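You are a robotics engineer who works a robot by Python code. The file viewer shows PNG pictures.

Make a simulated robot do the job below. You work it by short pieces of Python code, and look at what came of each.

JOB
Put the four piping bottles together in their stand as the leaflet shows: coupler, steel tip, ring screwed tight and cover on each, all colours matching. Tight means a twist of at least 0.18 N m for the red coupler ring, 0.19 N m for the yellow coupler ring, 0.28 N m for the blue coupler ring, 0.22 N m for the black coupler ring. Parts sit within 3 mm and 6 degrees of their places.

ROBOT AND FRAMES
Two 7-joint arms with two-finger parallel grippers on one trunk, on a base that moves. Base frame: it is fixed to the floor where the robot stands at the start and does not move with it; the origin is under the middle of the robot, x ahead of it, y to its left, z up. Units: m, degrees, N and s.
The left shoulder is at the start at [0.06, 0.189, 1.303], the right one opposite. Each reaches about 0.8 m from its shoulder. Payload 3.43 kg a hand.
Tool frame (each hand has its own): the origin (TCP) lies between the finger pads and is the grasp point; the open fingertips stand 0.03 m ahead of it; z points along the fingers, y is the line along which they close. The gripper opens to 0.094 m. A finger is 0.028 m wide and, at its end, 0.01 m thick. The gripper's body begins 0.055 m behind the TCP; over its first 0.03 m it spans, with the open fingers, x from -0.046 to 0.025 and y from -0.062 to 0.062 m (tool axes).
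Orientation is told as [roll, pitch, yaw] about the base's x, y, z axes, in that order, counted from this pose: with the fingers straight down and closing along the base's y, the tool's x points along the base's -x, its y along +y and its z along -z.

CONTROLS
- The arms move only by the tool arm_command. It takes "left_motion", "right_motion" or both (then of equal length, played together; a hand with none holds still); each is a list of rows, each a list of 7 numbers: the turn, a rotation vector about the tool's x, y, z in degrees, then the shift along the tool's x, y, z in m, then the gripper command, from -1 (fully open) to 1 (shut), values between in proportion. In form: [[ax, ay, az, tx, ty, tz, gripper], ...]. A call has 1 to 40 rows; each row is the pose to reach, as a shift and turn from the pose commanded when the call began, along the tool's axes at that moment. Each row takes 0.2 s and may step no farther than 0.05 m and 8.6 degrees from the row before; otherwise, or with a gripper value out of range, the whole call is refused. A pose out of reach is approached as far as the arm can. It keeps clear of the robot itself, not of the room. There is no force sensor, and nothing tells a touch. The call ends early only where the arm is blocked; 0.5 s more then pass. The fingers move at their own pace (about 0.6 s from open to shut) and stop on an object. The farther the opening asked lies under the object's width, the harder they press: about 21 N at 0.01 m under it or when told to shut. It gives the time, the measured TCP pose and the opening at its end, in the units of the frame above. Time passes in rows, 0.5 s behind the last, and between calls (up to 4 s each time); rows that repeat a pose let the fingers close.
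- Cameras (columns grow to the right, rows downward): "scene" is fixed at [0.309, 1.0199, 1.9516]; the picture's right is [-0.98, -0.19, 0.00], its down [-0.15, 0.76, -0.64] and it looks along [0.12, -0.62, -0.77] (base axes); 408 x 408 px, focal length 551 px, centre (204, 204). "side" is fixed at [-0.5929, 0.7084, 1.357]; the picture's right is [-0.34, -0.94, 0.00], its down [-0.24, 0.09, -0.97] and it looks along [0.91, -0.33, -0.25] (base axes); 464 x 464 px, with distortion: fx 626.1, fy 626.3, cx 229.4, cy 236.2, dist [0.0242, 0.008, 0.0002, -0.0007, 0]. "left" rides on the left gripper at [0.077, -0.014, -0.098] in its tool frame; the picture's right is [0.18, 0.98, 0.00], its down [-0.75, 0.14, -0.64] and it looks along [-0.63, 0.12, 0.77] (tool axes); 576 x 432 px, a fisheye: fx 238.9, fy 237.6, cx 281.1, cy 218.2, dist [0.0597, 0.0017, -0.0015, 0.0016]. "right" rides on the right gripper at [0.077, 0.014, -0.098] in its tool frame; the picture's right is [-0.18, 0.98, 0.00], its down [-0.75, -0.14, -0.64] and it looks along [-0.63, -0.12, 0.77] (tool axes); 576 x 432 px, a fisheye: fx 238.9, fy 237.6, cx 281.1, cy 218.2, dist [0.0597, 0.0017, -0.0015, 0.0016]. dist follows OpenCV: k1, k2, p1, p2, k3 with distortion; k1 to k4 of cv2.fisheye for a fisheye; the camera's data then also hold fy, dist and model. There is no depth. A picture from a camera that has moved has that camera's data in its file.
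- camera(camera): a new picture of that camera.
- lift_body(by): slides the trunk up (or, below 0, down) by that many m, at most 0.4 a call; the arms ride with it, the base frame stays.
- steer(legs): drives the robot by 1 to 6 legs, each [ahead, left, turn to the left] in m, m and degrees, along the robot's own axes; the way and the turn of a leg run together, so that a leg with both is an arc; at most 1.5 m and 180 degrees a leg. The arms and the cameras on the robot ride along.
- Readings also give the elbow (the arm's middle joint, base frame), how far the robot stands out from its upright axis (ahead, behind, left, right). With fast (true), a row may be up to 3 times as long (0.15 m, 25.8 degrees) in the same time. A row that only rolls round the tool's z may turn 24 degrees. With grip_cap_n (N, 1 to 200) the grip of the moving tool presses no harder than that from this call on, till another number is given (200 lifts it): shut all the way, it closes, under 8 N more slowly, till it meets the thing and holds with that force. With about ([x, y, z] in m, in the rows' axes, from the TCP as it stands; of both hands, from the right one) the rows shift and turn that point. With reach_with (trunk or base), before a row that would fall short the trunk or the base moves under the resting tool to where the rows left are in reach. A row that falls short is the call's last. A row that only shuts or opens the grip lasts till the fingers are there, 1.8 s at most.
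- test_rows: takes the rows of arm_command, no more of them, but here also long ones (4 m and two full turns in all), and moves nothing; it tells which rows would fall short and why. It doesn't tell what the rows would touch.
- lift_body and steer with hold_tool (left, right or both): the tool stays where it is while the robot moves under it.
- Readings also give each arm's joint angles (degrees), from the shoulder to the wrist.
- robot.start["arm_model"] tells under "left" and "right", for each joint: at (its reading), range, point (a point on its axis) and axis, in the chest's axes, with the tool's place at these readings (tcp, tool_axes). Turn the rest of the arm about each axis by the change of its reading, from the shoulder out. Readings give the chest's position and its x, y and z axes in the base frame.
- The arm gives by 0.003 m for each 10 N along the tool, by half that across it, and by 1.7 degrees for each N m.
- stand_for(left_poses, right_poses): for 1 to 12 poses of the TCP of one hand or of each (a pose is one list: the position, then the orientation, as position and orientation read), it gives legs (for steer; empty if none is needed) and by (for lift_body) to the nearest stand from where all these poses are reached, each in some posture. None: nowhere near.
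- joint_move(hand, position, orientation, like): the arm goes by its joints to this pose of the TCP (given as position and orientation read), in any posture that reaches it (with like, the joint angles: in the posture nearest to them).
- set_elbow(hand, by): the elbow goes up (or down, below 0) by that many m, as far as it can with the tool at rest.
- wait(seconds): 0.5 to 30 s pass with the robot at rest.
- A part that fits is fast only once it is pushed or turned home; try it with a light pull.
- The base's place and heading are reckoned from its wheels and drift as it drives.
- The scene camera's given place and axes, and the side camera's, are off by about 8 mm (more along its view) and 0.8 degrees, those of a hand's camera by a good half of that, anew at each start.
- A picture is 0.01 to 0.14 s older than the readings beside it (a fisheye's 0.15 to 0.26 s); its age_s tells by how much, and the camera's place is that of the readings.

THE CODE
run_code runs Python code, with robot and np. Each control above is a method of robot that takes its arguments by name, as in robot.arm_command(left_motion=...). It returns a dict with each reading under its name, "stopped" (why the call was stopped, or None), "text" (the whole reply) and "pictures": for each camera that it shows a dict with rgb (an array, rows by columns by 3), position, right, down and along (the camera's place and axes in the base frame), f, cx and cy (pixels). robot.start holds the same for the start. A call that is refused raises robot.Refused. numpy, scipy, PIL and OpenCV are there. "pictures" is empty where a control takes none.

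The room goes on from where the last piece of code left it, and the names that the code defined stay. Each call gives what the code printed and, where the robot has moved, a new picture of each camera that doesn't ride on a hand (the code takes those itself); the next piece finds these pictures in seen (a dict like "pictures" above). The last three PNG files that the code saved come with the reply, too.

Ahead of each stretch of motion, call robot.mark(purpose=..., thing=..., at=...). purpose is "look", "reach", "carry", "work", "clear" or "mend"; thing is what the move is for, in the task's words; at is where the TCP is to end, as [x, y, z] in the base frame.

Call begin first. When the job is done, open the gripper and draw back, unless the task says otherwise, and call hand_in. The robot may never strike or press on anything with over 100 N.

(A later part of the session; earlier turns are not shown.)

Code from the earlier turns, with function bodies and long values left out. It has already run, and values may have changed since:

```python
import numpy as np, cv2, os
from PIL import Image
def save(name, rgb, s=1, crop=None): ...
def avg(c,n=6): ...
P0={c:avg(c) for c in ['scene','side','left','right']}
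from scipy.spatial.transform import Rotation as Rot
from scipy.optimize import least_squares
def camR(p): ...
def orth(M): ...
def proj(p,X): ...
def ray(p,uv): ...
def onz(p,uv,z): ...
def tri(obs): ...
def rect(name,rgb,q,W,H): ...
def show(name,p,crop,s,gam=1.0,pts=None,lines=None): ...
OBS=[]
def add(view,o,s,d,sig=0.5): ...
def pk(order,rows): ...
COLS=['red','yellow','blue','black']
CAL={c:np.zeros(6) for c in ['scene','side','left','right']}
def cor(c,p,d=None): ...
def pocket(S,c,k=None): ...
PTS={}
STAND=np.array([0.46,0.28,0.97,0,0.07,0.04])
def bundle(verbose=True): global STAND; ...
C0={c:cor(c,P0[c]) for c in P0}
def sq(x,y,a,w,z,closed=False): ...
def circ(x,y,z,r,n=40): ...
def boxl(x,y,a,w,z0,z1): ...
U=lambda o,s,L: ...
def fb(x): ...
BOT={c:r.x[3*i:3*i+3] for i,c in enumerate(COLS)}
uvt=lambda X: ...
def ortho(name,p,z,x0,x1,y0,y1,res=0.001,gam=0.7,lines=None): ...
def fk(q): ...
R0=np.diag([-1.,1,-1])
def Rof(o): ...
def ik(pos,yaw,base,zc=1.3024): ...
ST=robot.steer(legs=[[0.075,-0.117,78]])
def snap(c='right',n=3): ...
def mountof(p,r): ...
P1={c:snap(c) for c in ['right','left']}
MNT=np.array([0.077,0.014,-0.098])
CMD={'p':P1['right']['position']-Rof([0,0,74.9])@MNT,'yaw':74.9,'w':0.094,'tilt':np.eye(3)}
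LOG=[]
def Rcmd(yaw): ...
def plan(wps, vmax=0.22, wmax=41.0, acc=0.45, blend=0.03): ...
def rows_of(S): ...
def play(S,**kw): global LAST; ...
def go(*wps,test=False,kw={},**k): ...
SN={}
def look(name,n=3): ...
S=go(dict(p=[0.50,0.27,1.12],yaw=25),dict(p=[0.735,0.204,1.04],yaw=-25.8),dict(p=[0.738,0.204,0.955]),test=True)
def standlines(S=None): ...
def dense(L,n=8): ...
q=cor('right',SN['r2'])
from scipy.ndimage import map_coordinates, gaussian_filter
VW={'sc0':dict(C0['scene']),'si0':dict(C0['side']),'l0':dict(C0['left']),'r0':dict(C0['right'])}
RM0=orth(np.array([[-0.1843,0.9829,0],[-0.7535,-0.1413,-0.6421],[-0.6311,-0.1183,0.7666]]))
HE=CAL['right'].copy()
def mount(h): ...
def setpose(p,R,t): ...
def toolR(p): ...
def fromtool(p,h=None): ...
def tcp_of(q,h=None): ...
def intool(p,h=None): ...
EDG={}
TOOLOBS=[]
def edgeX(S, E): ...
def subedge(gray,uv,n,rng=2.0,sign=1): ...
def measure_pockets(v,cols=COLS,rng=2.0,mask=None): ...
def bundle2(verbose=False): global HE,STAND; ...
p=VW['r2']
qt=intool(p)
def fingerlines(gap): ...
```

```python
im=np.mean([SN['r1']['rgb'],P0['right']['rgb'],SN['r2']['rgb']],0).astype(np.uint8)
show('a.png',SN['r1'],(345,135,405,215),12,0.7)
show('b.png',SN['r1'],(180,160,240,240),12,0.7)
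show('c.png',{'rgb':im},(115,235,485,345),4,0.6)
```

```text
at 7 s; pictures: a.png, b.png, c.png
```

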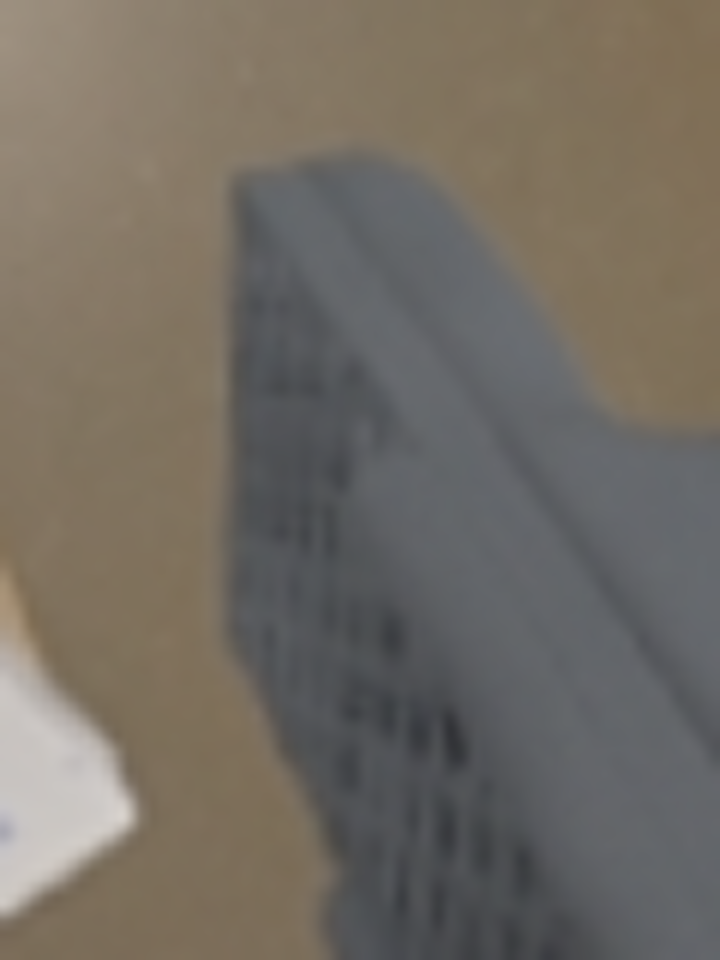

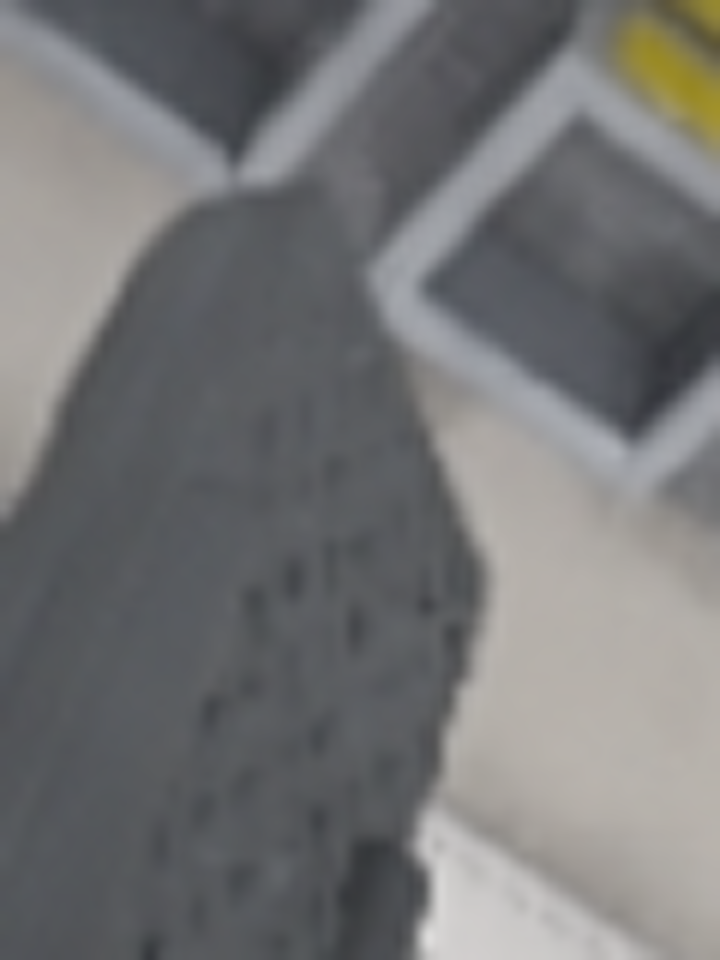

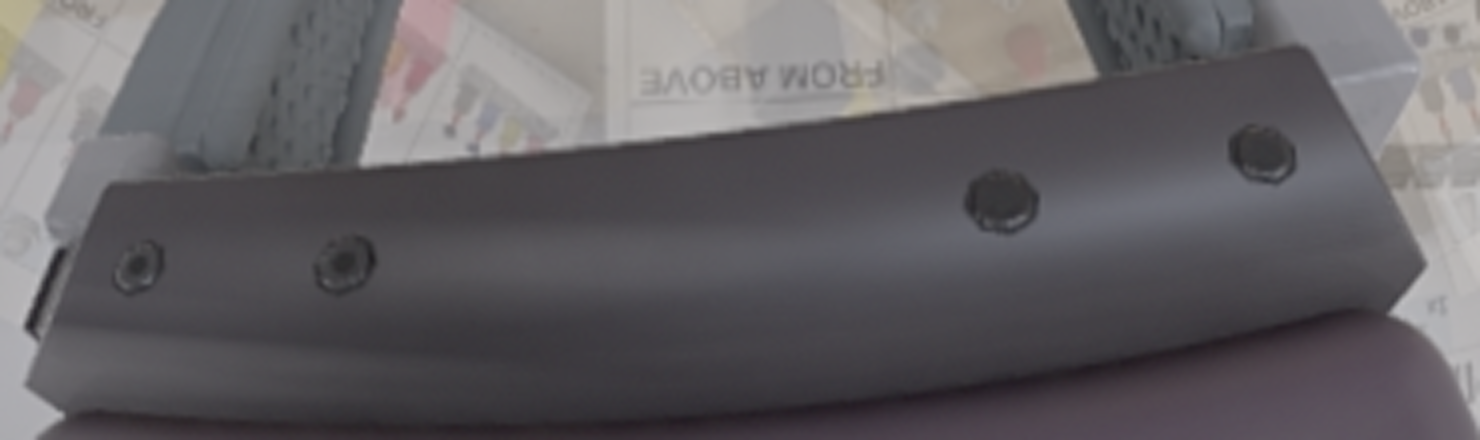

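```python
FUV=np.array([(364.5,149.6),(363.75,188.75),(206.9,175.0),(220.8,208.75)])
SUV=np.array([115,235])+np.array([(138,266),(345,264),(1002,202),(1263,154),(104,184),(1304,44),(25,385),(1427,265)])/4
PB=dict(SN['r2'])
def toolres(h,det=False):
    q=setpose(PB,*mount(h)); e=[]
    # fingertips: half width solved inside
    best=None
    X=lambda hw,hg,z:np.array([[hw,hg,z],[-hw,hg,z],[hw,-hg,z],[-hw,-hg,z]])
    pr=np.array([0.0135,0.047,0.03]); sg=np.array([0.001,0.0003,0.0006])
    f0=(proj(q,X(*pr))-FUV).ravel()/0.4; J=np.array([(proj(q,X(*(pr+sg*np.eye(3)[i])))-FUV).ravel()/0.4-f0 for i in range(3)]).T
    d=-np.linalg.solve(J.T@J+np.eye(3),J.T@f0); e+=list(f0+J@d)+list(d)
    # symmetric body features: rays cut with a plane of constant distance
    D=ray(q,SUV); ang=np.arctan2(D[:,2],-D[:,0]); rr=np.hypot(D[:,0],D[:,2])
    e+=list((ang[:4]-ang[:4].mean())*239*rr[:4]/0.3)+[(ang[4]-ang[5])*170/0.6,(ang[6]-ang[7])*160/0.6]
    t=D[:,1]/rr; m1=(t[0]+t[3])/2; m2=(t[1]+t[2])/2; e.append((m1-m2)*150/0.3)
    if det: print('finger',pr+sg*d,'screw mid slope',m1,m2,'y/dist',q['position'])
    return np.array(e)
TOOLOBS=[toolres]
bundle2(); print(toolres(HE,True).round(1))
for k in ['b_red','b_blue','b_yellow','b_black','H1','H4','spA','spotR']: print(k,PTS[k].round(4))
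```

```text
HE [-0.76  0.09 -0.15] [-3.4 -1.3  5.2] sd [0.15 0.13 0.08] [0.4 0.6 1.1] mount [ 75.3  10.2 -93.2]
stand [0.4549 0.3494 0.9088 0.3476 0.0842 0.0475] yaw 19.91 sd [0.0011 0.0012 0.0028 0.0026 0.0006 0.0004]
  r1 tcp-cmd [-0.2 -0.4 -0.6] [-0.01 -0.01 -0.  ]
  r2 tcp-cmd [0.1 0.1 0.2] [ 0.01 -0.03 -0.  ]
rms 0.24 []
finger [0.01356417 0.04708367 0.02988731] screw mid slope -0.16653213014874385 -0.16543725404529197 y/dist [ 0.07532693  0.01022208 -0.09317791]
[-0.2  0.2 -0.1 -1.  -0.5 -0.1  0.7  0.9  0.1  0.3 -0.2  0.5 -0.3 -0.4
  0.2 -0.9 -0.4 -0.5]
b_red [0.7349 0.1948 0.9789]
b_blue [0.6807 0.1335 0.9773]
b_yellow [ 0.8121 -0.0317  0.9771]
b_black [ 0.7052 -0.0559  0.9776]
H1 [ 0.6308 -0.1004  0.8784]
H4 [0.5497 0.1231 0.8779]
spA [0.3852 0.2046 0.8602]
spotR [ 0.7082 -0.2267  0.8642]
at 7 s; pictures: none, as the robot has not moved
```

```python
go(dict(p=[0.70,0.20,1.07],yaw=-22,w=0.072),dict(p=[0.7349,0.1948,1.02],yaw=-26.9,w=0.066))
p=look('r3'); VW['r3']=fromtool(p)
BOT={c:np.r_[PTS['b_'+c][:2],BOT[c][2]-np.radians(1.1)] for c in COLS}
ZT=0.8695; ZS=0.9625; ZN=0.978; BW=0.045
def botlines(c): return [dense(l) for l in boxl(*BOT[c],BW,ZT,ZS)]+[circ(*BOT[c][:2],ZN,0.0125)]
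save('a.png',p['rgb'],2)
show('b.png',VW['r3'],(110,40,400,270),5,0.8,lines=botlines('red')+botlines('blue'),pts=list(PTS.values()))
```

```text
t 9.2 cmd [0.7349 0.1948 1.02  ] -26.9 err [-0.3 -4.6 -1.3] [-0.2, -0.3, -26.8] gap 0.0657 q [46.6, 54.6, 11.8, 78.7, -0.6, 34.9, 55.5] stop None
r3 cam-derived tcp err [ 0.6 -4.8 -1.8]
at 9 s; pictures: scene, side, a.png, b.png
```

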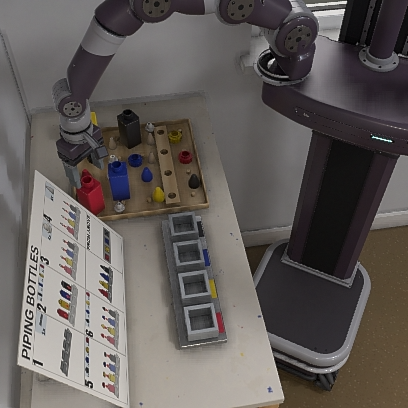

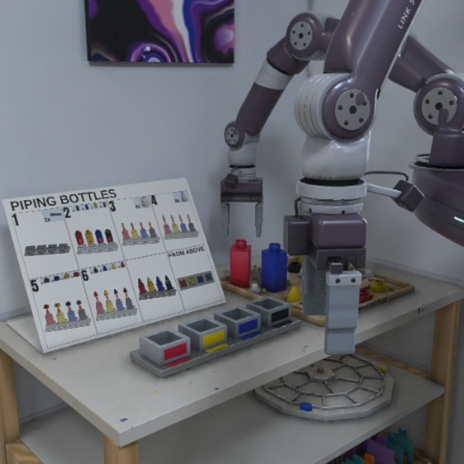

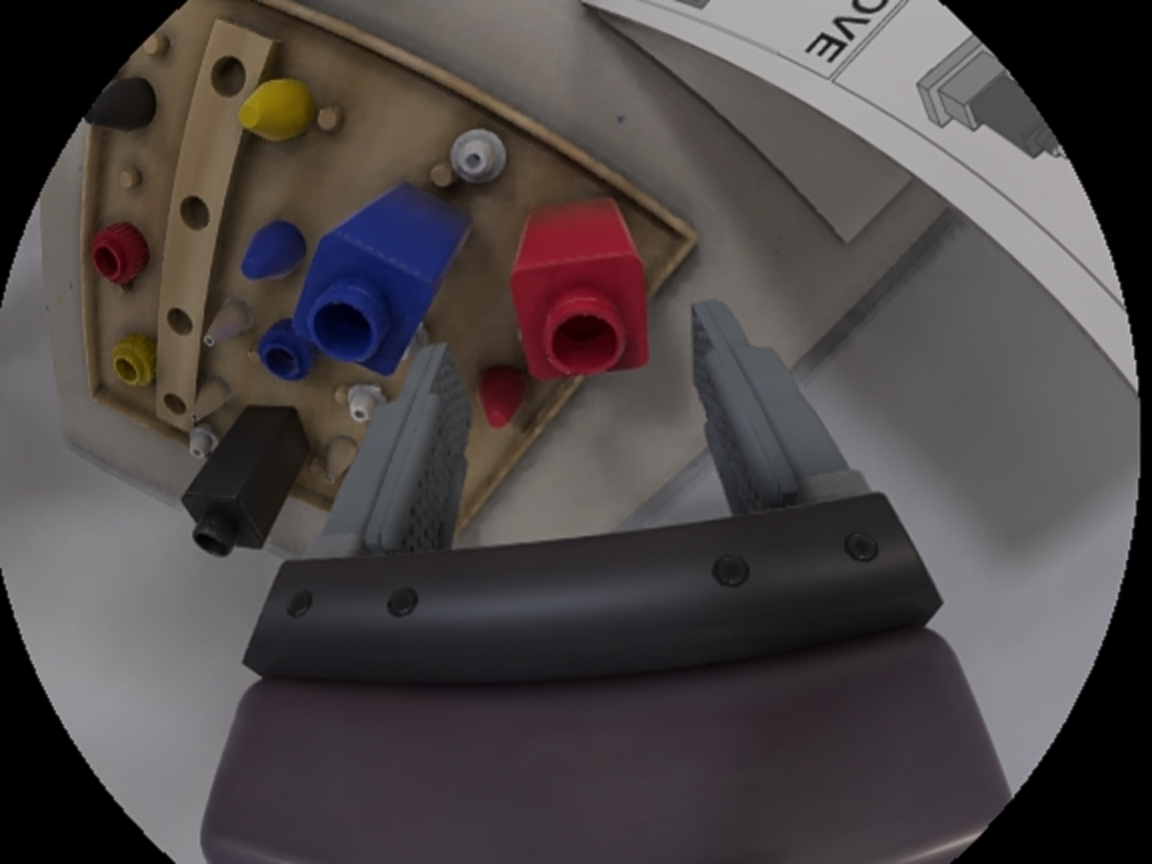

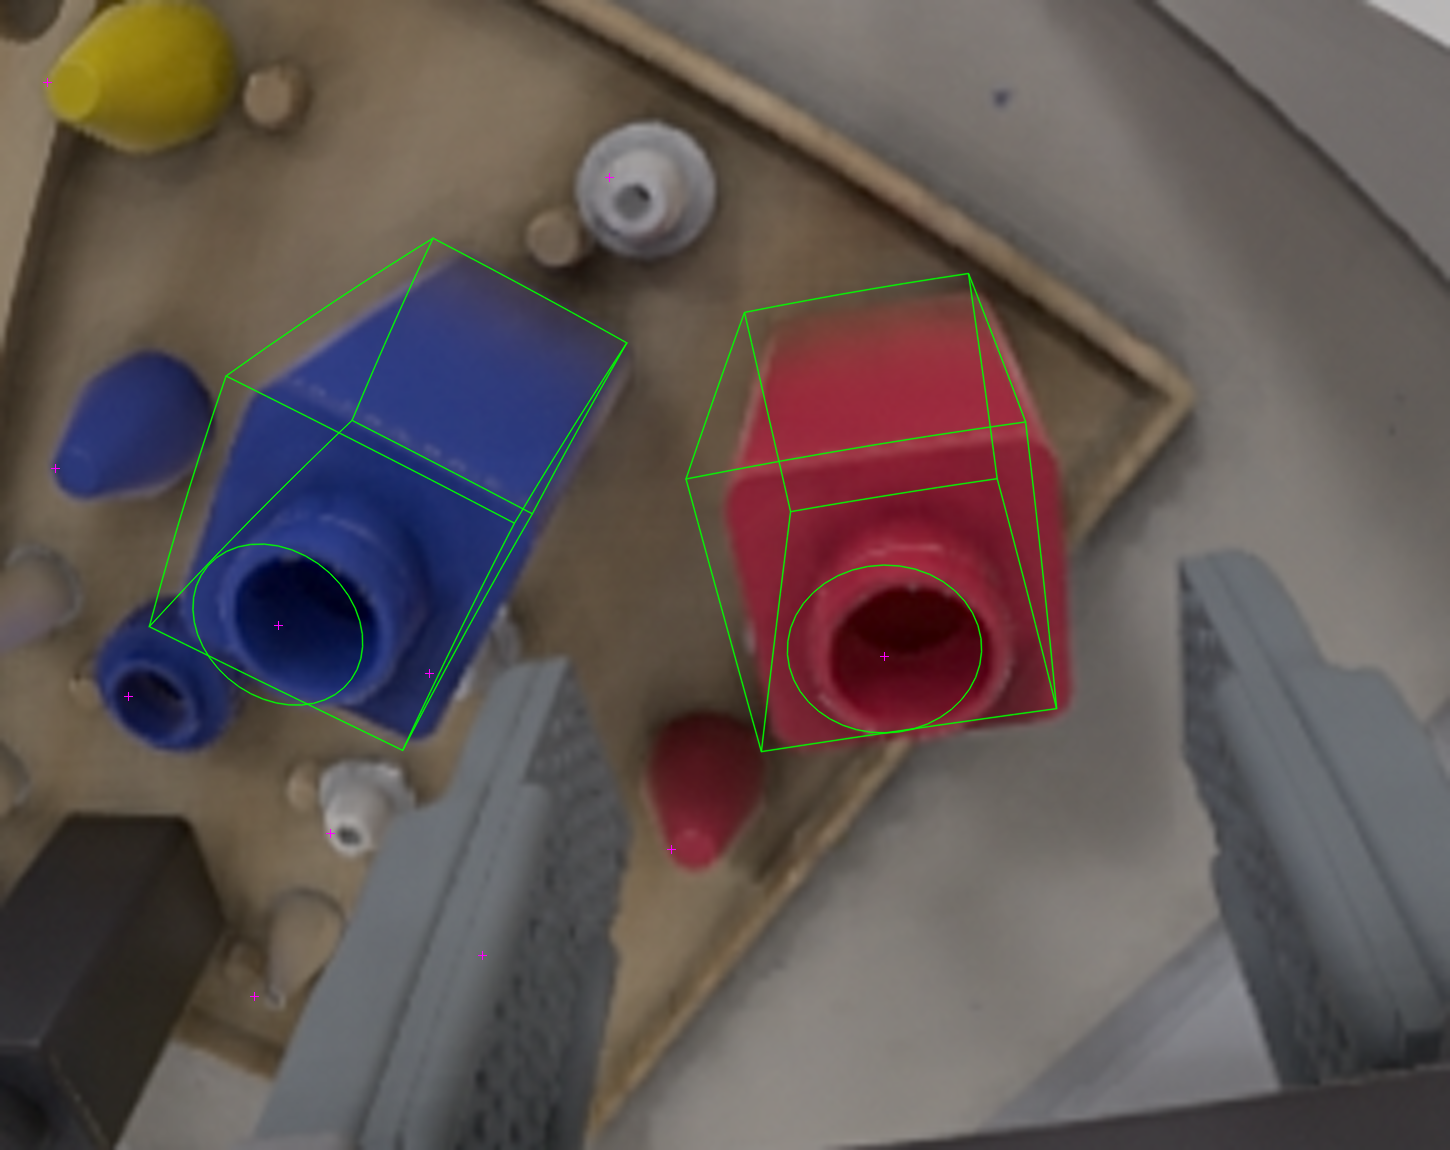

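```python
print(LAST['text'])
def fkw(r):
    p,R=fk(r['right_joint angles']); A=orth(np.array(r['chest axes']).T); return A@p+np.array(r['chest position']),A@R
def eul(R): return Rot.from_matrix(R@R0).as_euler('xyz',degrees=True).round(2)
for n in ['r1','r2','r3']:
    p=SN[n]; r=p['read']; pf,Rf=fkw(r); Rt=toolR(p)
    print(n,'cmd',p['cmd'][0].round(4),'read',r['right_position'],'cam',(p['position']-Rt@MNT).round(4),'fk',pf.round(4),eul(Rf),eul(Rt),r['right_orientation'],r['chest position'])
show('a.png',VW['r3'],(35,10,260,290),5,0.7)
```

```text
clock: 9.2
left_position: [-0.0361, 0.4046, 1.1182]
left_orientation: [0.0, 0.0, 74.9]
left_finger_gap: 0.094
left_joint angles: [13.4, 19.8, 21.6, 111.4, 0.0, 27.3, -13.5]
left_elbow: [-0.0434, 0.2463, 1.549]
right_position: [0.7346, 0.1902, 1.0187]
right_orientation: [-0.2, -0.3, -26.8]
right_finger_gap: 0.0657
right_joint angles: [46.6, 54.6, 11.8, 78.7, -0.6, 34.9, 55.5]
right_elbow: [0.5729, 0.1026, 1.4285]
right joints allow a turn about the tool's z of: [110.0, -220.0]
trunk travel left (down, up): [-0.875, 0.115]
robot x, y, heading: [0.1193, -0.0454, 74.9]
stands out: [0.441, 0.257, 0.329, 0.587]
chest position: [0.1212, -0.0415, 1.3029]
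chest axes: [[0.2608, 0.9654, -0.0015], [-0.9654, 0.2608, 0.0008], [0.0011, 0.0013, 1.0]]
r1 cmd [0.27   0.2761 1.2152] read [0.2699, 0.2754, 1.2126] cam [0.2702 0.2758 1.2151] fk [0.2693 0.272  1.2154] [1.000e-02 2.000e-02 7.481e+01] [-0.14  0.12 74.88] [-0.1, 0.1, 74.9] [0.1186, -0.0414, 1.3034]
r2 cmd [0.5  0.26 1.12] read [0.5003, 0.2569, 1.1197] cam [0.5025 0.2582 1.1204] fk [0.5006 0.2551 1.1213] [-0.16 -0.19 25.23] [-0.31 -0.04 25.11] [-0.3, -0.1, 25.2] [0.1195, -0.0405, 1.3029]
r3 cmd [0.7349 0.1948 1.02  ] read [0.7346, 0.1902, 1.0187] cam [0.7356 0.1899 1.0182] fk [0.7352 0.188  1.0193] [ -0.23  -0.21 -26.72] [ -0.22  -0.36 -26.77] [-0.2, -0.3, -26.8] [0.1212, -0.0415, 1.3029]
at 9 s; pictures: a.png
```

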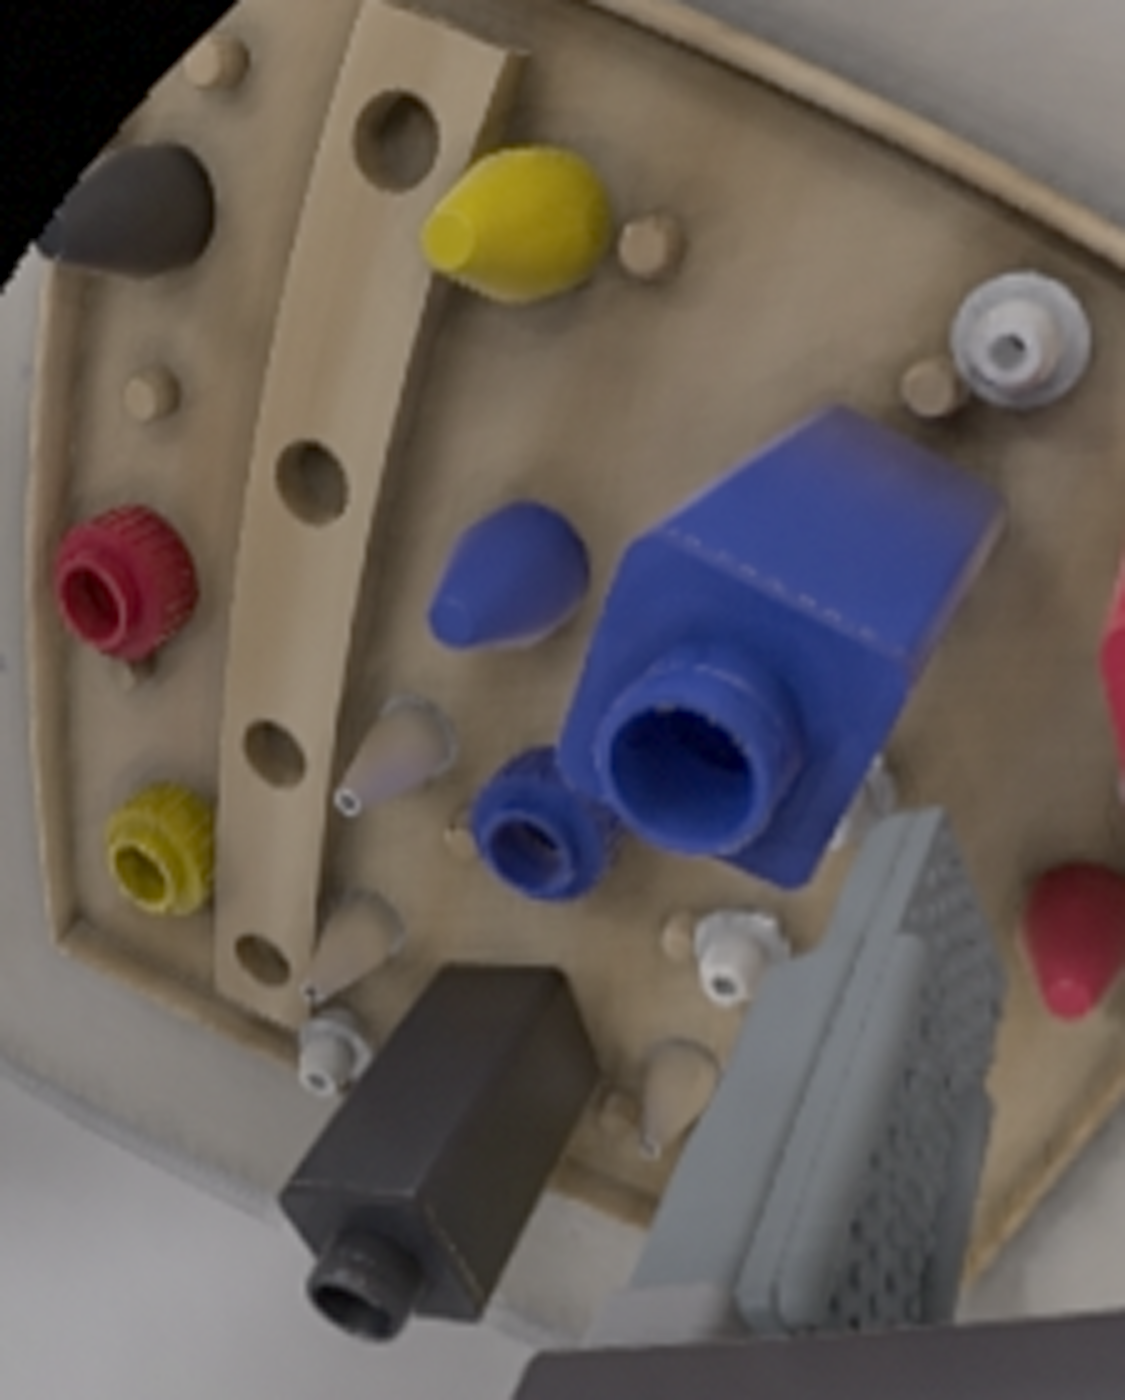

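```python
def readpos(p):
    return 0.5*(np.array(p['read']['right_position'])+p['position']-toolR(p)@MNT)
for n in ['r1','r2','r3']:
    SN[n]['cmd0']=SN[n]['cmd']; SN[n]['cmd']=(readpos(SN[n]),SN[n]['cmd'][1]); VW[n]['cmd']=SN[n]['cmd']; VW[n]['psig']=0.001
def chan(q,ch):
    im=q['rgb'].astype(float)
    if ch=='gray': return im.mean(2)
    if ch=='max': return im.max(2)
    return im@np.array(ch,float)
def fitcirc(q,X0,r0,sign=1,ch='max',arc=(0,360),rng=2.5,freer=True,n=48,gmin=3,it=3):
    # arc angles are counted from the direction toward the camera; sign=+1: brighter outside
    gray=chan(q,ch); x=np.r_[X0[:2],r0]; z=X0[2]
    a0=np.arctan2(*(q['position'][:2]-X0[:2])[::-1])
    arcs=arc if isinstance(arc,list) else [arc]
    k=a0+np.radians(np.concatenate([np.arange(a,b,360/n) for a,b in arcs]))
    P=lambda x,k:np.c_[x[0]+x[2]*np.cos(k),x[1]+x[2]*np.sin(k),np.full(len(k),z)]
    for i in range(it):
        uv=proj(q,P(x,k)); t=proj(q,P(x,k+0.01))-uv; o=proj(q,P(x*[1,1,1.01],k))-uv
        nn=np.c_[-t[:,1],t[:,0]]; nn/=np.linalg.norm(nn,axis=1)[:,None]; nn*=np.sign((nn*o).sum(1))[:,None]
        off,g,ok=subedge(gray,uv,nn,rng if i==0 else 1.5,sign); ok&=g>gmin; m=uv+off[:,None]*nn
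        if ok.sum()<6: return None
        f=lambda y:np.r_[((proj(q,P(y,k[ok]))-m[ok])*nn[ok]).sum(1),(y[2]-r0)/(0.002 if freer else 1e-5)*0.3]
        r=least_squares(f,x,loss='cauchy',f_scale=0.3,x_scale=1e-3); x=r.x
    X=np.r_[x[:2],z]
    return dict(X=X,r=x[2],uv=proj(q,X)[0],rms=float(np.sqrt(np.median(r.fun**2))),n=int(ok.sum()),m=m[ok])
def setobs(v,name,uv,sig):
    OBS[:]=[o for o in OBS if not(o[0]==v and o[1]==name)]; OBS.append((v,name,np.array(uv),sig))
def tile(name,items,half=22,s=7,ncol=4,gam=0.7):
    # items: (view dict, centre X, lines, label, measured px)
    ims=[]
    for q,X,L,lab,*m in items:
        c=np.round(proj(q,X)[0]).astype(int); x0,y0=c-half
        pad=np.pad(q['rgb'],((200,200),(200,200),(0,0)))[y0+200:y0+200+2*half,x0+200:x0+200+2*half].astype(np.float32)/255
        im=cv2.resize(pad,None,fx=s,fy=s,interpolation=cv2.INTER_CUBIC); im=(np.clip(im,0,1)**gam*255).astype(np.uint8).copy()
        for l in L:
            col=(0,255,0)
            if isinstance(l,tuple): l,col=l
            cv2.polylines(im,[np.int32(((proj(q,l)-[x0,y0])*s-0.5)*16)],False,col,1,cv2.LINE_AA,4)
        if m and m[0] is not None:
            for u in m[0]: cv2.circle(im,tuple(np.int32(((u-[x0,y0])*s-0.5)*16)),16,(255,0,255),-1,cv2.LINE_AA,4)
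        cv2.putText(im,lab,(3,14),0,0.5,(255,255,255),1); ims.append(im)
    while len(ims)%ncol: ims.append(np.zeros_like(ims[0]))
    Image.fromarray(np.vstack([np.hstack(ims[i:i+ncol]) for i in range(0,len(ims),ncol)])).save(name)
add('r3',(35,10),5,{'H4':(396,140),'H3':(311,482),'H2':(274,752),'H1':(262,958),'v_yellow':(449,240),'v_blue':(455,622),'v_red':(1071,998),'c4':(1009,348),'c2':(722,986),'c1':(318,1082),'t2':(347,799),'t1':(311,993),'t3':(650,1147),'r_red':(92,599),'r_yellow':(139,873),'r_blue':(526,856),'b_blue':(682,778),'b_black':(357,1301)},0.4)
add('r3',(110,40),5,{'b_red':(910,653)},0.4)
bundle2()
items=[]
for v in ['r0','r1','r2','r3']:
    for o in [o for o in OBS if o[0]==v]:
        n=o[1]; r0={'H':0.009,'b':0.0105,'r':0.008}.get(n[0])
        if r0 is None or n=='r_black': continue
        X0=onz(VW[v],o[2],PTS[n][2])[0]; f=fitcirc(VW[v],X0,r0)
        if f is None: continue
        print(v,n,round(f['r']*1e3,2),round(f['rms'],2),f['n'],(f['uv']-o[2]).round(1))
        if f['rms']<0.2 and f['n']>34 and np.abs(f['uv']-o[2]).max()<1.2: setobs(v,n,f['uv'],0.2)
        if v in('r2','r3'): items.append((VW[v],f['X'],[circ(*f['X'],f['r'])],v+n,f['m']))
tile('a.png',items,half=24,s=5,ncol=5)
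bundle2(True)
```

```text
HE [-0.69  0.   -0.12] [-3.2 -1.1  4.9] sd [0.13 0.12 0.07] [0.3 0.5 1.1] mount [ 75.3  10.5 -93.6]
stand [0.4567 0.3483 0.9051 0.3464 0.085  0.0479] yaw 19.85 sd [0.0009 0.0009 0.0018 0.0023 0.0003 0.0002]
  r1 tcp-cmd [-0.4 -1.1  0. ] [-0.02 -0.   -0.04]
  r2 tcp-cmd [ 0.4  0.6 -1.1] [ 0.03 -0.03  0.  ]
  r3 tcp-cmd [-0.   0.4  1.1] [-0.  0. -0.]
rms 0.27 [('r1', 'c4', [-1.3, -0.2])]
r0 H1 9.71 0.11 48 [0.1 0.3]
r0 H2 9.82 0.11 48 [0.2 0.4]
r0 H3 10.12 0.02 48 [0.1 0.4]
r0 r_yellow 9.51 0.08 48 [0.3 1.3]
r0 r_red 9.27 0.13 48 [0.4 0.7]
r0 r_blue 9.87 0.14 45 [0.5 1.6]
r1 H2 10.16 0.11 48 [ 0.1 -0.1]
r1 H3 10.11 0.11 48 [0.2 0.4]
r1 H4 10.15 0.0 48 [-0.   0.2]
r1 r_red 9.6 0.1 48 [-0.1  0.5]
r1 r_blue 9.43 0.14 46 [-0.9  0.7]
r1 b_blue 10.87 0.11 44 [-0.3  0.3]
r1 b_red 11.01 0.12 48 [-0.1 -0.2]
r2 H1 10.12 0.11 48 [-0. -0.]
r2 H2 10.22 0.01 48 [0.1 0.1]
r2 H3 10.23 0.01 48 [-0.1  0.3]
r2 H4 10.36 0.12 48 [-0.   0.2]
r2 r_red 9.85 0.02 48 [0.5 0.9]
r2 r_yellow 9.55 0.01 48 [-0.4  0.5]
r2 r_blue 9.65 0.15 46 [-0.5  1.4]
r2 b_black 11.65 0.12 48 [0.2 0.1]
r2 b_yellow 9.7 0.12 48 [0.2 0.4]
r3 H4 10.47 0.12 48 [-0.1  0.3]
r3 H3 10.39 0.11 48 [0.1 0.3]
r3 H2 10.26 0.02 48 [0.1 0.6]
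r3 H1 10.13 0.12 48 [0.1 0.5]
r3 r_red 9.92 0.12 48 [-0.3  1. ]
r3 r_yellow 9.65 0.02 48 [0.2 0.4]
r3 r_blue 9.84 0.13 48 [-0.3 -0.4]
r3 b_blue 10.71 0.12 48 [-0.3 -0.4]
r3 b_black 11.79 0.14 45 [-0.8  2.6]
r3 b_red 10.66 0.13 44 [0.2 1.2]
HE [-0.58  0.13 -0.14] [-3.5 -0.8  4.8] sd [0.11 0.11 0.07] [0.3 0.5 1.1] mount [ 75.3  10.1 -93.8]
stand [0.4559 0.3481 0.9048 0.3486 0.085  0.0479] yaw 19.98 sd [0.0009 0.0009 0.0018 0.0022 0.0003 0.0002]
  r1 tcp-cmd [-0.3 -1.3  0.3] [-0.03  0.03 -0.01]
  r2 tcp-cmd [ 0.3  0.5 -1.5] [ 0.   -0.05  0.03]
  r3 tcp-cmd [-0.1  0.6  1.1] [ 0.04 -0.03 -0.07]
H1 [ 0.6334 -0.1053  0.8745]
H2 [ 0.6063 -0.0302  0.8742]
H3 [0.5791 0.0449 0.874 ]
H4 [0.5519 0.1199 0.8737]
b_black [ 0.7094 -0.0606  0.9736]
b_blue [0.6835 0.1308 0.9747]
b_red [0.7392 0.192  0.9748]
b_yellow [ 0.8175 -0.0357  0.9732]
c1 [ 0.6698 -0.1186  0.8883]
c2 [0.7346 0.0259 0.8888]
c3 [0.7209 0.0822 0.8879]
c4 [0.6726 0.1837 0.8874]
r_black [0.789  0.0225 0.8849]
r_blue [0.6762 0.0148 0.8864]
r_red [ 0.5451 -0.0218  0.8861]
r_yellow [ 0.59   -0.0947  0.8862]
spA [0.3855 0.2019 0.8561]
spB [0.3691 0.2151 0.8563]
spC [0.2914 0.4148 0.8567]
spD [0.3256 0.4482 0.8562]
spE [0.4258 0.1525 0.8578]
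spP [0.3497 0.3992 0.857 ]
spY [0.3175 0.5085 0.8576]
spotR [ 0.7124 -0.2334  0.8592]
t1 [ 0.6537 -0.0687  0.8987]
t2 [0.6342 0.002  0.8988]
t3 [ 0.7534 -0.0314  0.8984]
v_black [0.5044 0.0645 0.9   ]
v_blue [0.6319 0.0646 0.9   ]
v_red [0.7866 0.1    0.8989]
v_yellow [0.5858 0.1266 0.9009]
rms 0.29 [('r1', 'c4', [-1.4, -0.1]), ('r3', 'b_black', [-0.2, 2.1])]
at 9 s; pictures: a.png
```

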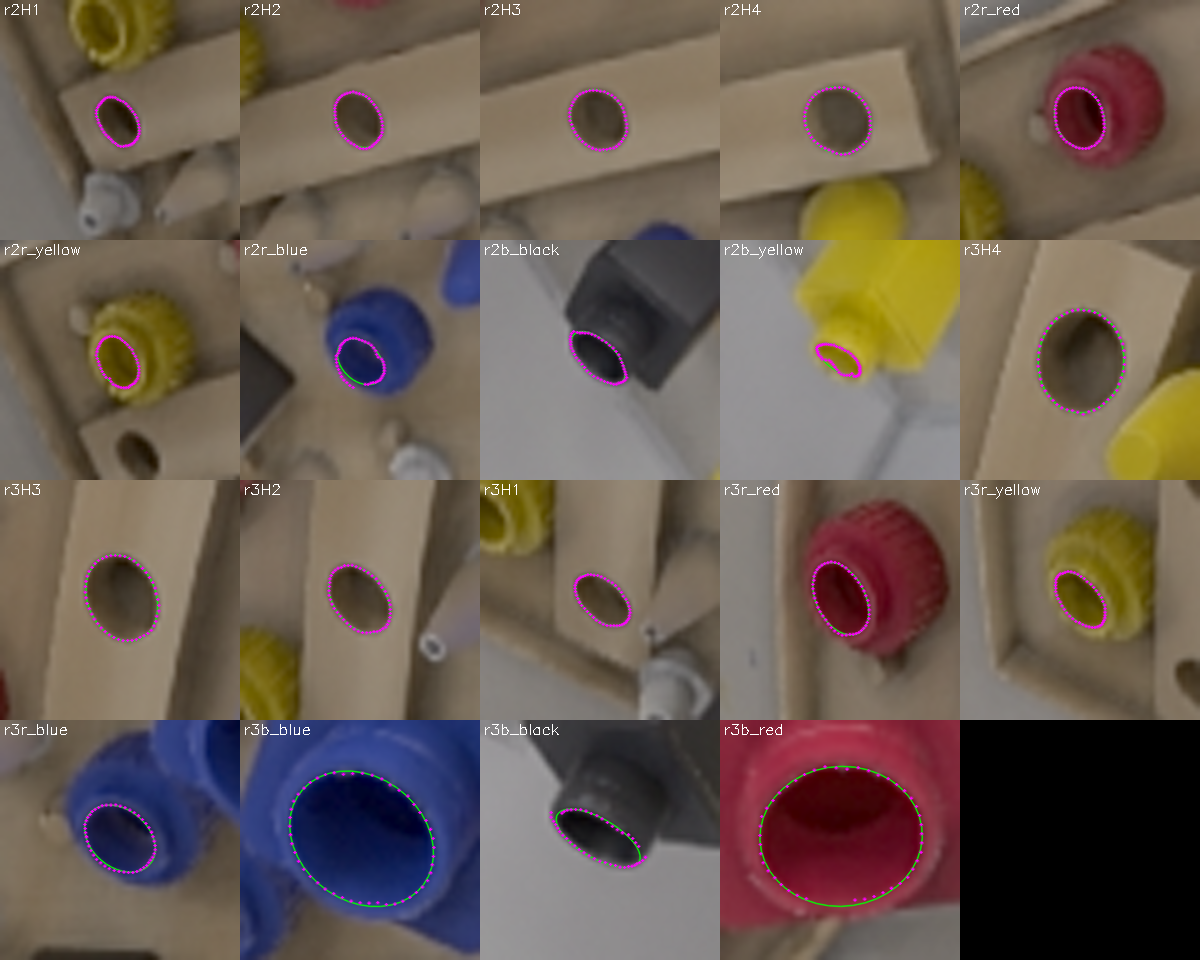

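```python
OBS[:]=[o for o in OBS if not((o[0],o[1]) in [('r1','c4'),('r3','b_black')])]
ZN=0.9745; ZS=0.9585; ZT=0.865
def fitedges(segs,x0,views,rng=2.0,it=3,prior=None,ch='col'):
    # segs(x,view)-> Nx2x3 short segments ; measured by colour gradient
    x=np.array(x0,float)
    for i in range(it):
        M=[]
        for q in views:
            Sg=segs(x,q); uv=proj(q,Sg[:,0]); t=proj(q,Sg[:,1])-uv; nn=np.c_[-t[:,1],t[:,0]]; nn/=np.linalg.norm(nn,axis=1)[:,None]
            R_=rng if i==0 else 1.5; ts=np.arange(-R_-0.5,R_+0.51,0.0625); tt=np.c_[-nn[:,1],nn[:,0]]; G=0
            for c in range(3):
                pr=0
                for o in(-1,0,1):
                    u=uv[:,None]+ts[None,:,None]*nn[:,None]+o*tt[:,None]-0.5; pr=pr+map_coordinates(q['rgb'][...,c].astype(float),[u[...,1],u[...,0]],order=3,mode='nearest')/3
                G=G+(pr[:,16:]-pr[:,:-16])**2
            k=G.argmax(1); ok=(k>0)&(k<G.shape[1]-1)&(G.max(1)>25); M.append((uv+ts[8:-8][k][:,None]*nn,nn,ok))
        xr=x.copy()
        f=lambda y:np.concatenate([((proj(q,segs(y,q,xr)[:,0])-m)*nn).sum(1)[ok] for q,(m,nn,ok) in zip(views,M)]+([prior(y)] if prior else []))
        r=least_squares(f,x,loss='cauchy',f_scale=0.3,x_scale='jac'); x=r.x
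    return x,float(np.sqrt(np.median(r.fun**2))),[m[ok] for m,nn,ok in M]
def botsegs(x,q,xr=None):
    xr=x if xr is None else xr
    cx,cy,a,w,zs=x[:5]; out=[]; c=q['position']
    for k in range(4):
        n=np.array([np.cos(a+k*np.pi/2),np.sin(a+k*np.pi/2),0]); t=np.array([-n[1],n[0],0]); nr=np.array([np.cos(xr[2]+k*np.pi/2),np.sin(xr[2]+k*np.pi/2),0])
        front=np.dot(c-np.r_[xr[:2],0],nr)>xr[3]/2
        for s in np.linspace(-0.016,0.016,9):
            p=np.array([cx,cy,zs if not front else zs-0.093])+n*w/2+t*s
            if not front: p=p-n*0.0003-[0,0,0.0003]
            out.append([p,p+t*0.001])
    return np.array(out)
items=[]
for c in ['red','blue']:
    x0=np.r_[PTS['b_'+c][:2],BOT[c][2],0.044,ZS]
    x,rms,m=fitedges(botsegs,x0,[VW['r3'],VW['r1']],prior=lambda y:np.array([(y[4]-ZS)/0.002]))
    print(c,x.round(4),np.degrees(x[2]).round(1),rms,PTS['b_'+c].round(4)); BOT[c]=x[:3]
    for q,mm in zip([VW['r3'],VW['r1']],m): items.append((q,np.r_[x[:2],0.93],[dense(l) for l in boxl(*x[:4],x[4]-0.093,x[4])],c,mm))
tile('a.png',items,half=60,s=5,ncol=2)
t,Rt=tcp_of(VW['r3']); print(t.round(4),eul(Rt))
```

```text
red [ 0.74    0.1916 -0.5034  0.0462  0.9592] -28.8 0.14660572328939703 [0.7392 0.192  0.9748]
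blue [0.6839 0.1302 0.3271 0.0459 0.9591] 18.7 0.15136319972353282 [0.6835 0.1308 0.9747]
[0.7351 0.1907 1.0195] [ -0.17  -0.37 -26.84]
at 9 s; pictures: a.png
```

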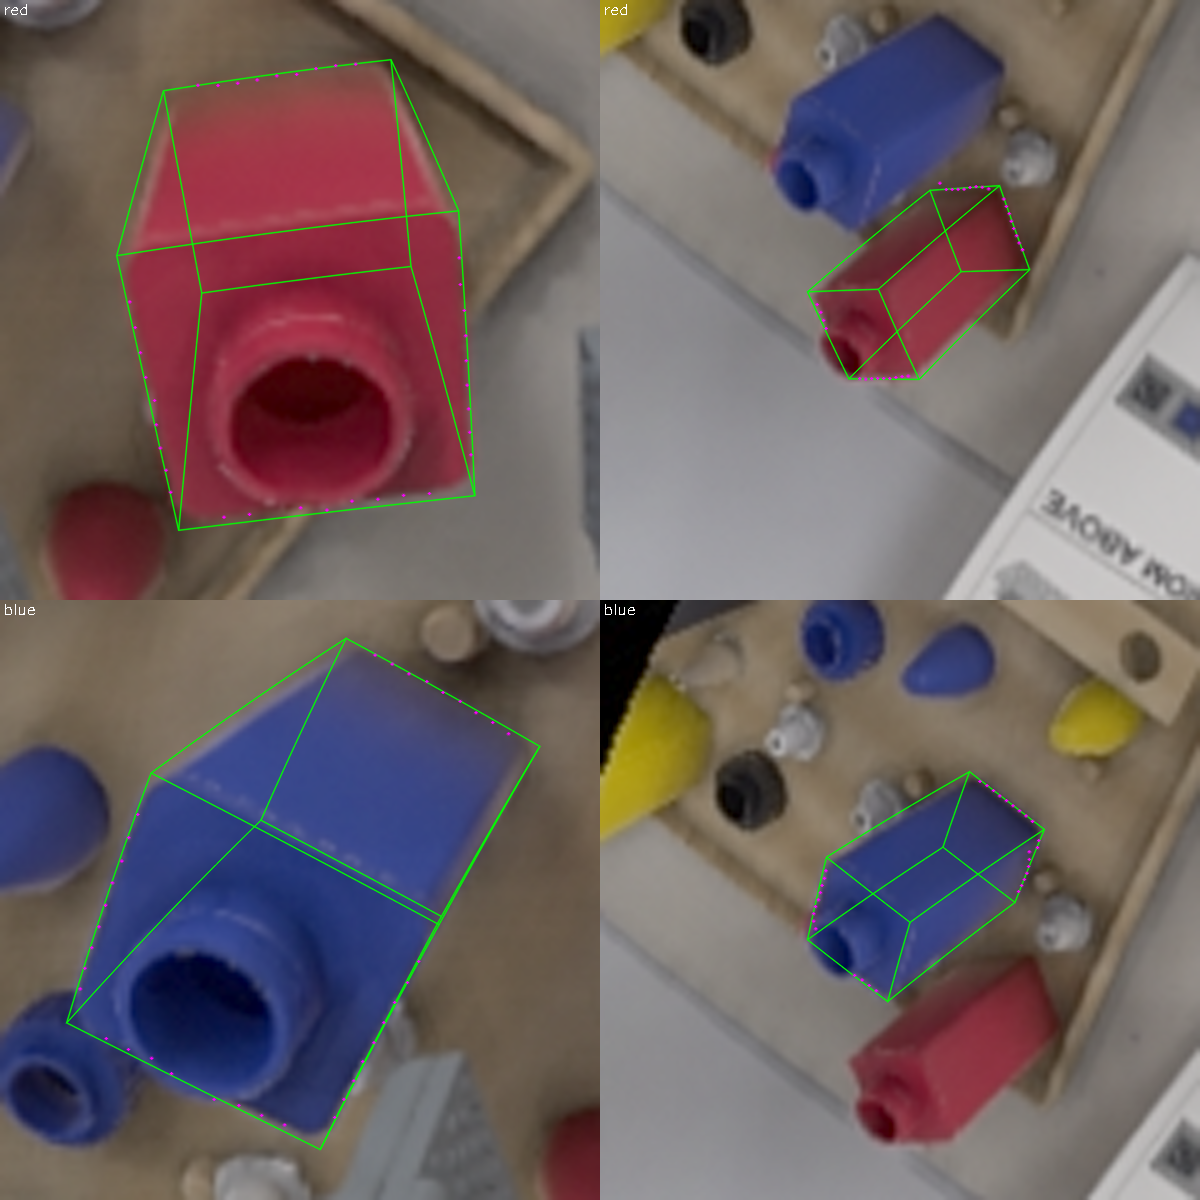

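```python
CMD['tilt']=np.zeros(3)
def rows_of(S):
    R=Rot.from_rotvec(np.radians(CMD['tilt'])).as_matrix()@Rcmd(CMD['yaw']); out=[]
    for i,s in enumerate(S):
        if np.any(CMD['tilt']):
            f=max(0,1-(i+1)/min(3,len(S))); Ri=Rot.from_rotvec(np.radians(CMD['tilt'])*f).as_matrix()@Rcmd(s[3]); rv=np.degrees(Rot.from_matrix(R.T@Ri).as_rotvec())
        else: rv=[0,0,-(s[3]-CMD['yaw'])]
        out.append([float(v) for v in rv]+[float(v) for v in (s[:3]-CMD['p'])@R]+[float(np.clip(1-2*s[4]/0.094,-1,1))])
    return out
def wtilt(R):
    z=-R[:,2]; return np.degrees(np.array([-z[1],z[0],0]))
def play(S,**kw):
    global LAST
    for k in range(0,len(S),40):
        s=S[k:k+40]
        LAST=r=robot.arm_command(right_motion=rows_of(s),**kw)
        CMD['p']=s[-1][:3].copy(); CMD['yaw']=float(s[-1][3]); CMD['w']=float(s[-1][4]); CMD['tilt']=np.zeros(3)
        LOG.append((CMD['p'].copy(),CMD['yaw'],r))
        print('t',r['clock'],'cmd',CMD['p'].round(4),round(CMD['yaw'],1),'err',((np.array(r['right_position'])-CMD['p'])*1e3).round(1),'tilt',wtilt(Rof(r['right_orientation']))[:2].round(2),'yaw',r['right_orientation'][2],'gap',r['right_finger_gap'],'q',r['right_joint angles'],'stop',r['stopped'])
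        if r['stopped']: print(r['text']); raise RuntimeError('stopped')
    return r
def griprow(S,w,n=1):
    s=S[-1].copy(); s[4]=w; return np.vstack([S]+[s]*n)
def here(): return np.array([np.r_[CMD['p'],CMD['yaw'],CMD['w']]])
def look(name,n=3):
    p=snap('right',n); p['read']=LAST; p['cmd0']=(CMD['p'].copy(),CMD['yaw']); p['cmd']=(readpos(p),CMD['yaw']); p['psig']=0.001; SN[name]=p
    print(name,'read-cmd',((p['cmd'][0]-CMD['p'])*1e3).round(1),'tilt',wtilt(toolR(p))[:2].round(2),'yaw',eul(toolR(p))[2])
    return fromtool(p)
CMD['p']=tcp_of(VW['r3'])[0]; CMD['yaw']=-26.82; CMD['tilt']=np.array([-0.28,-0.2,0])
robot.mark(purpose='reach',thing='red bottle',at=[0.7397,0.1917,0.957])
S=plan([dict(p=[0.7397,0.1917,0.995],yaw=-28.8,b=0.01),dict(p=[0.7397,0.1917,0.957],w=0.062,v=0.1)])
play(griprow(S,0.032))
q=look('r4'); save('a.png',q['rgb'],2)
```

```text
t 11.5 cmd [0.7397 0.1917 0.957 ] -28.8 err [-1.8  0.1  0.8] tilt [0.33 0.39] yaw -28.8 gap 0.0496 q [46.9, 63.8, 12.6, 72.0, 0.9, 31.7, 56.1] stop None
r4 read-cmd [-1.   0.5  1.1] tilt [0.31 0.26] yaw -28.93
at 12 s; pictures: scene, side, a.png
```

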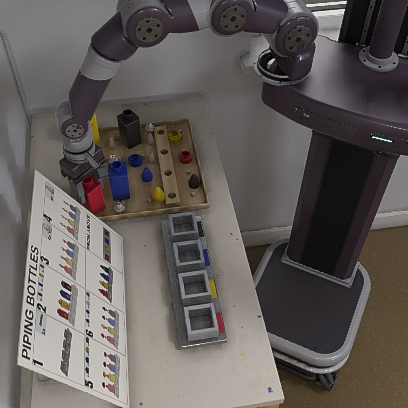

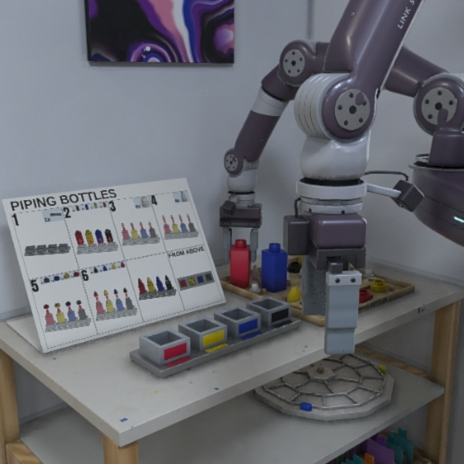

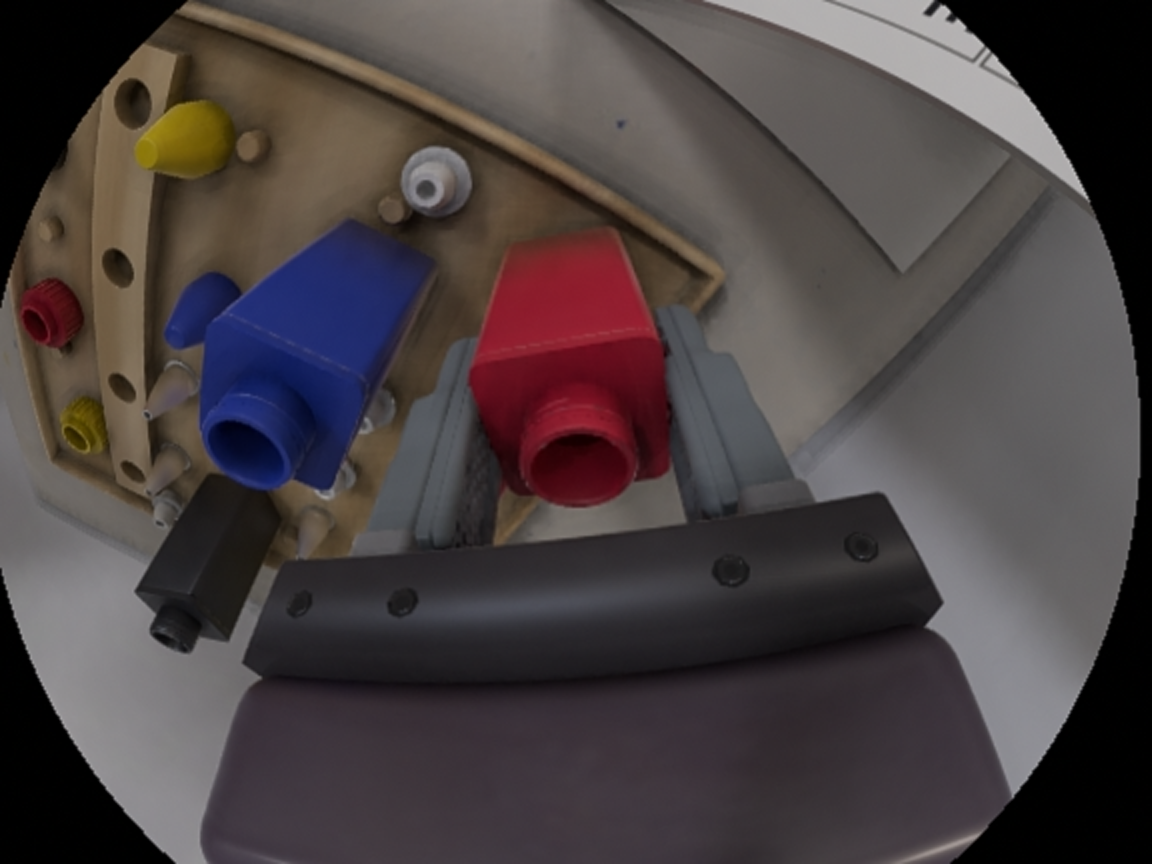

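```python
q=look('r4b'); qt=intool(q)
print(LAST['text'])
f=fitcirc(qt,np.array([0,0,-0.0165]),0.0107,rng=5); print(f['X'],f['r'],f['rms'])
show('a.png',qt,(205,100,375,275),7,0.7,lines=fingerlines(0.0496)+[dense(l) for l in boxl(f['X'][0],0,0,0.046,-0.001,0.093)]+[circ(*f['X'],f['r'])])
show('b.png',qt,(205,100,375,275),7,0.6)
```

```text
r4b read-cmd [-1.   0.5  1.1] tilt [0.31 0.26] yaw -28.93
clock: 11.5
left_position: [-0.0359, 0.4047, 1.1182]
left_orientation: [0.0, 0.0, 74.9]
left_finger_gap: 0.094
left_joint angles: [13.4, 19.8, 21.6, 111.4, 0.0, 27.3, -13.5]
left_elbow: [-0.0434, 0.2463, 1.549]
right_position: [0.7379, 0.1918, 0.9578]
right_orientation: [0.1, 0.5, -28.8]
right_finger_gap: 0.0496
right_joint angles: [46.9, 63.8, 12.6, 72.0, 0.9, 31.7, 56.1]
right_elbow: [0.5859, 0.1084, 1.3724]
right joints allow a turn about the tool's z of: [110.0, -230.0]
trunk travel left (down, up): [-0.875, 0.115]
robot x, y, heading: [0.1193, -0.0454, 74.9]
stands out: [0.442, 0.257, 0.328, 0.593]
chest position: [0.1214, -0.0414, 1.3029]
chest axes: [[0.2608, 0.9654, -0.0016], [-0.9654, 0.2608, 0.0009], [0.0013, 0.0013, 1.0]]
[-0.00165784  0.00054027 -0.0165    ] 0.01183496163885532 0.2168329184603453
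at 12 s; pictures: a.png, b.png
```

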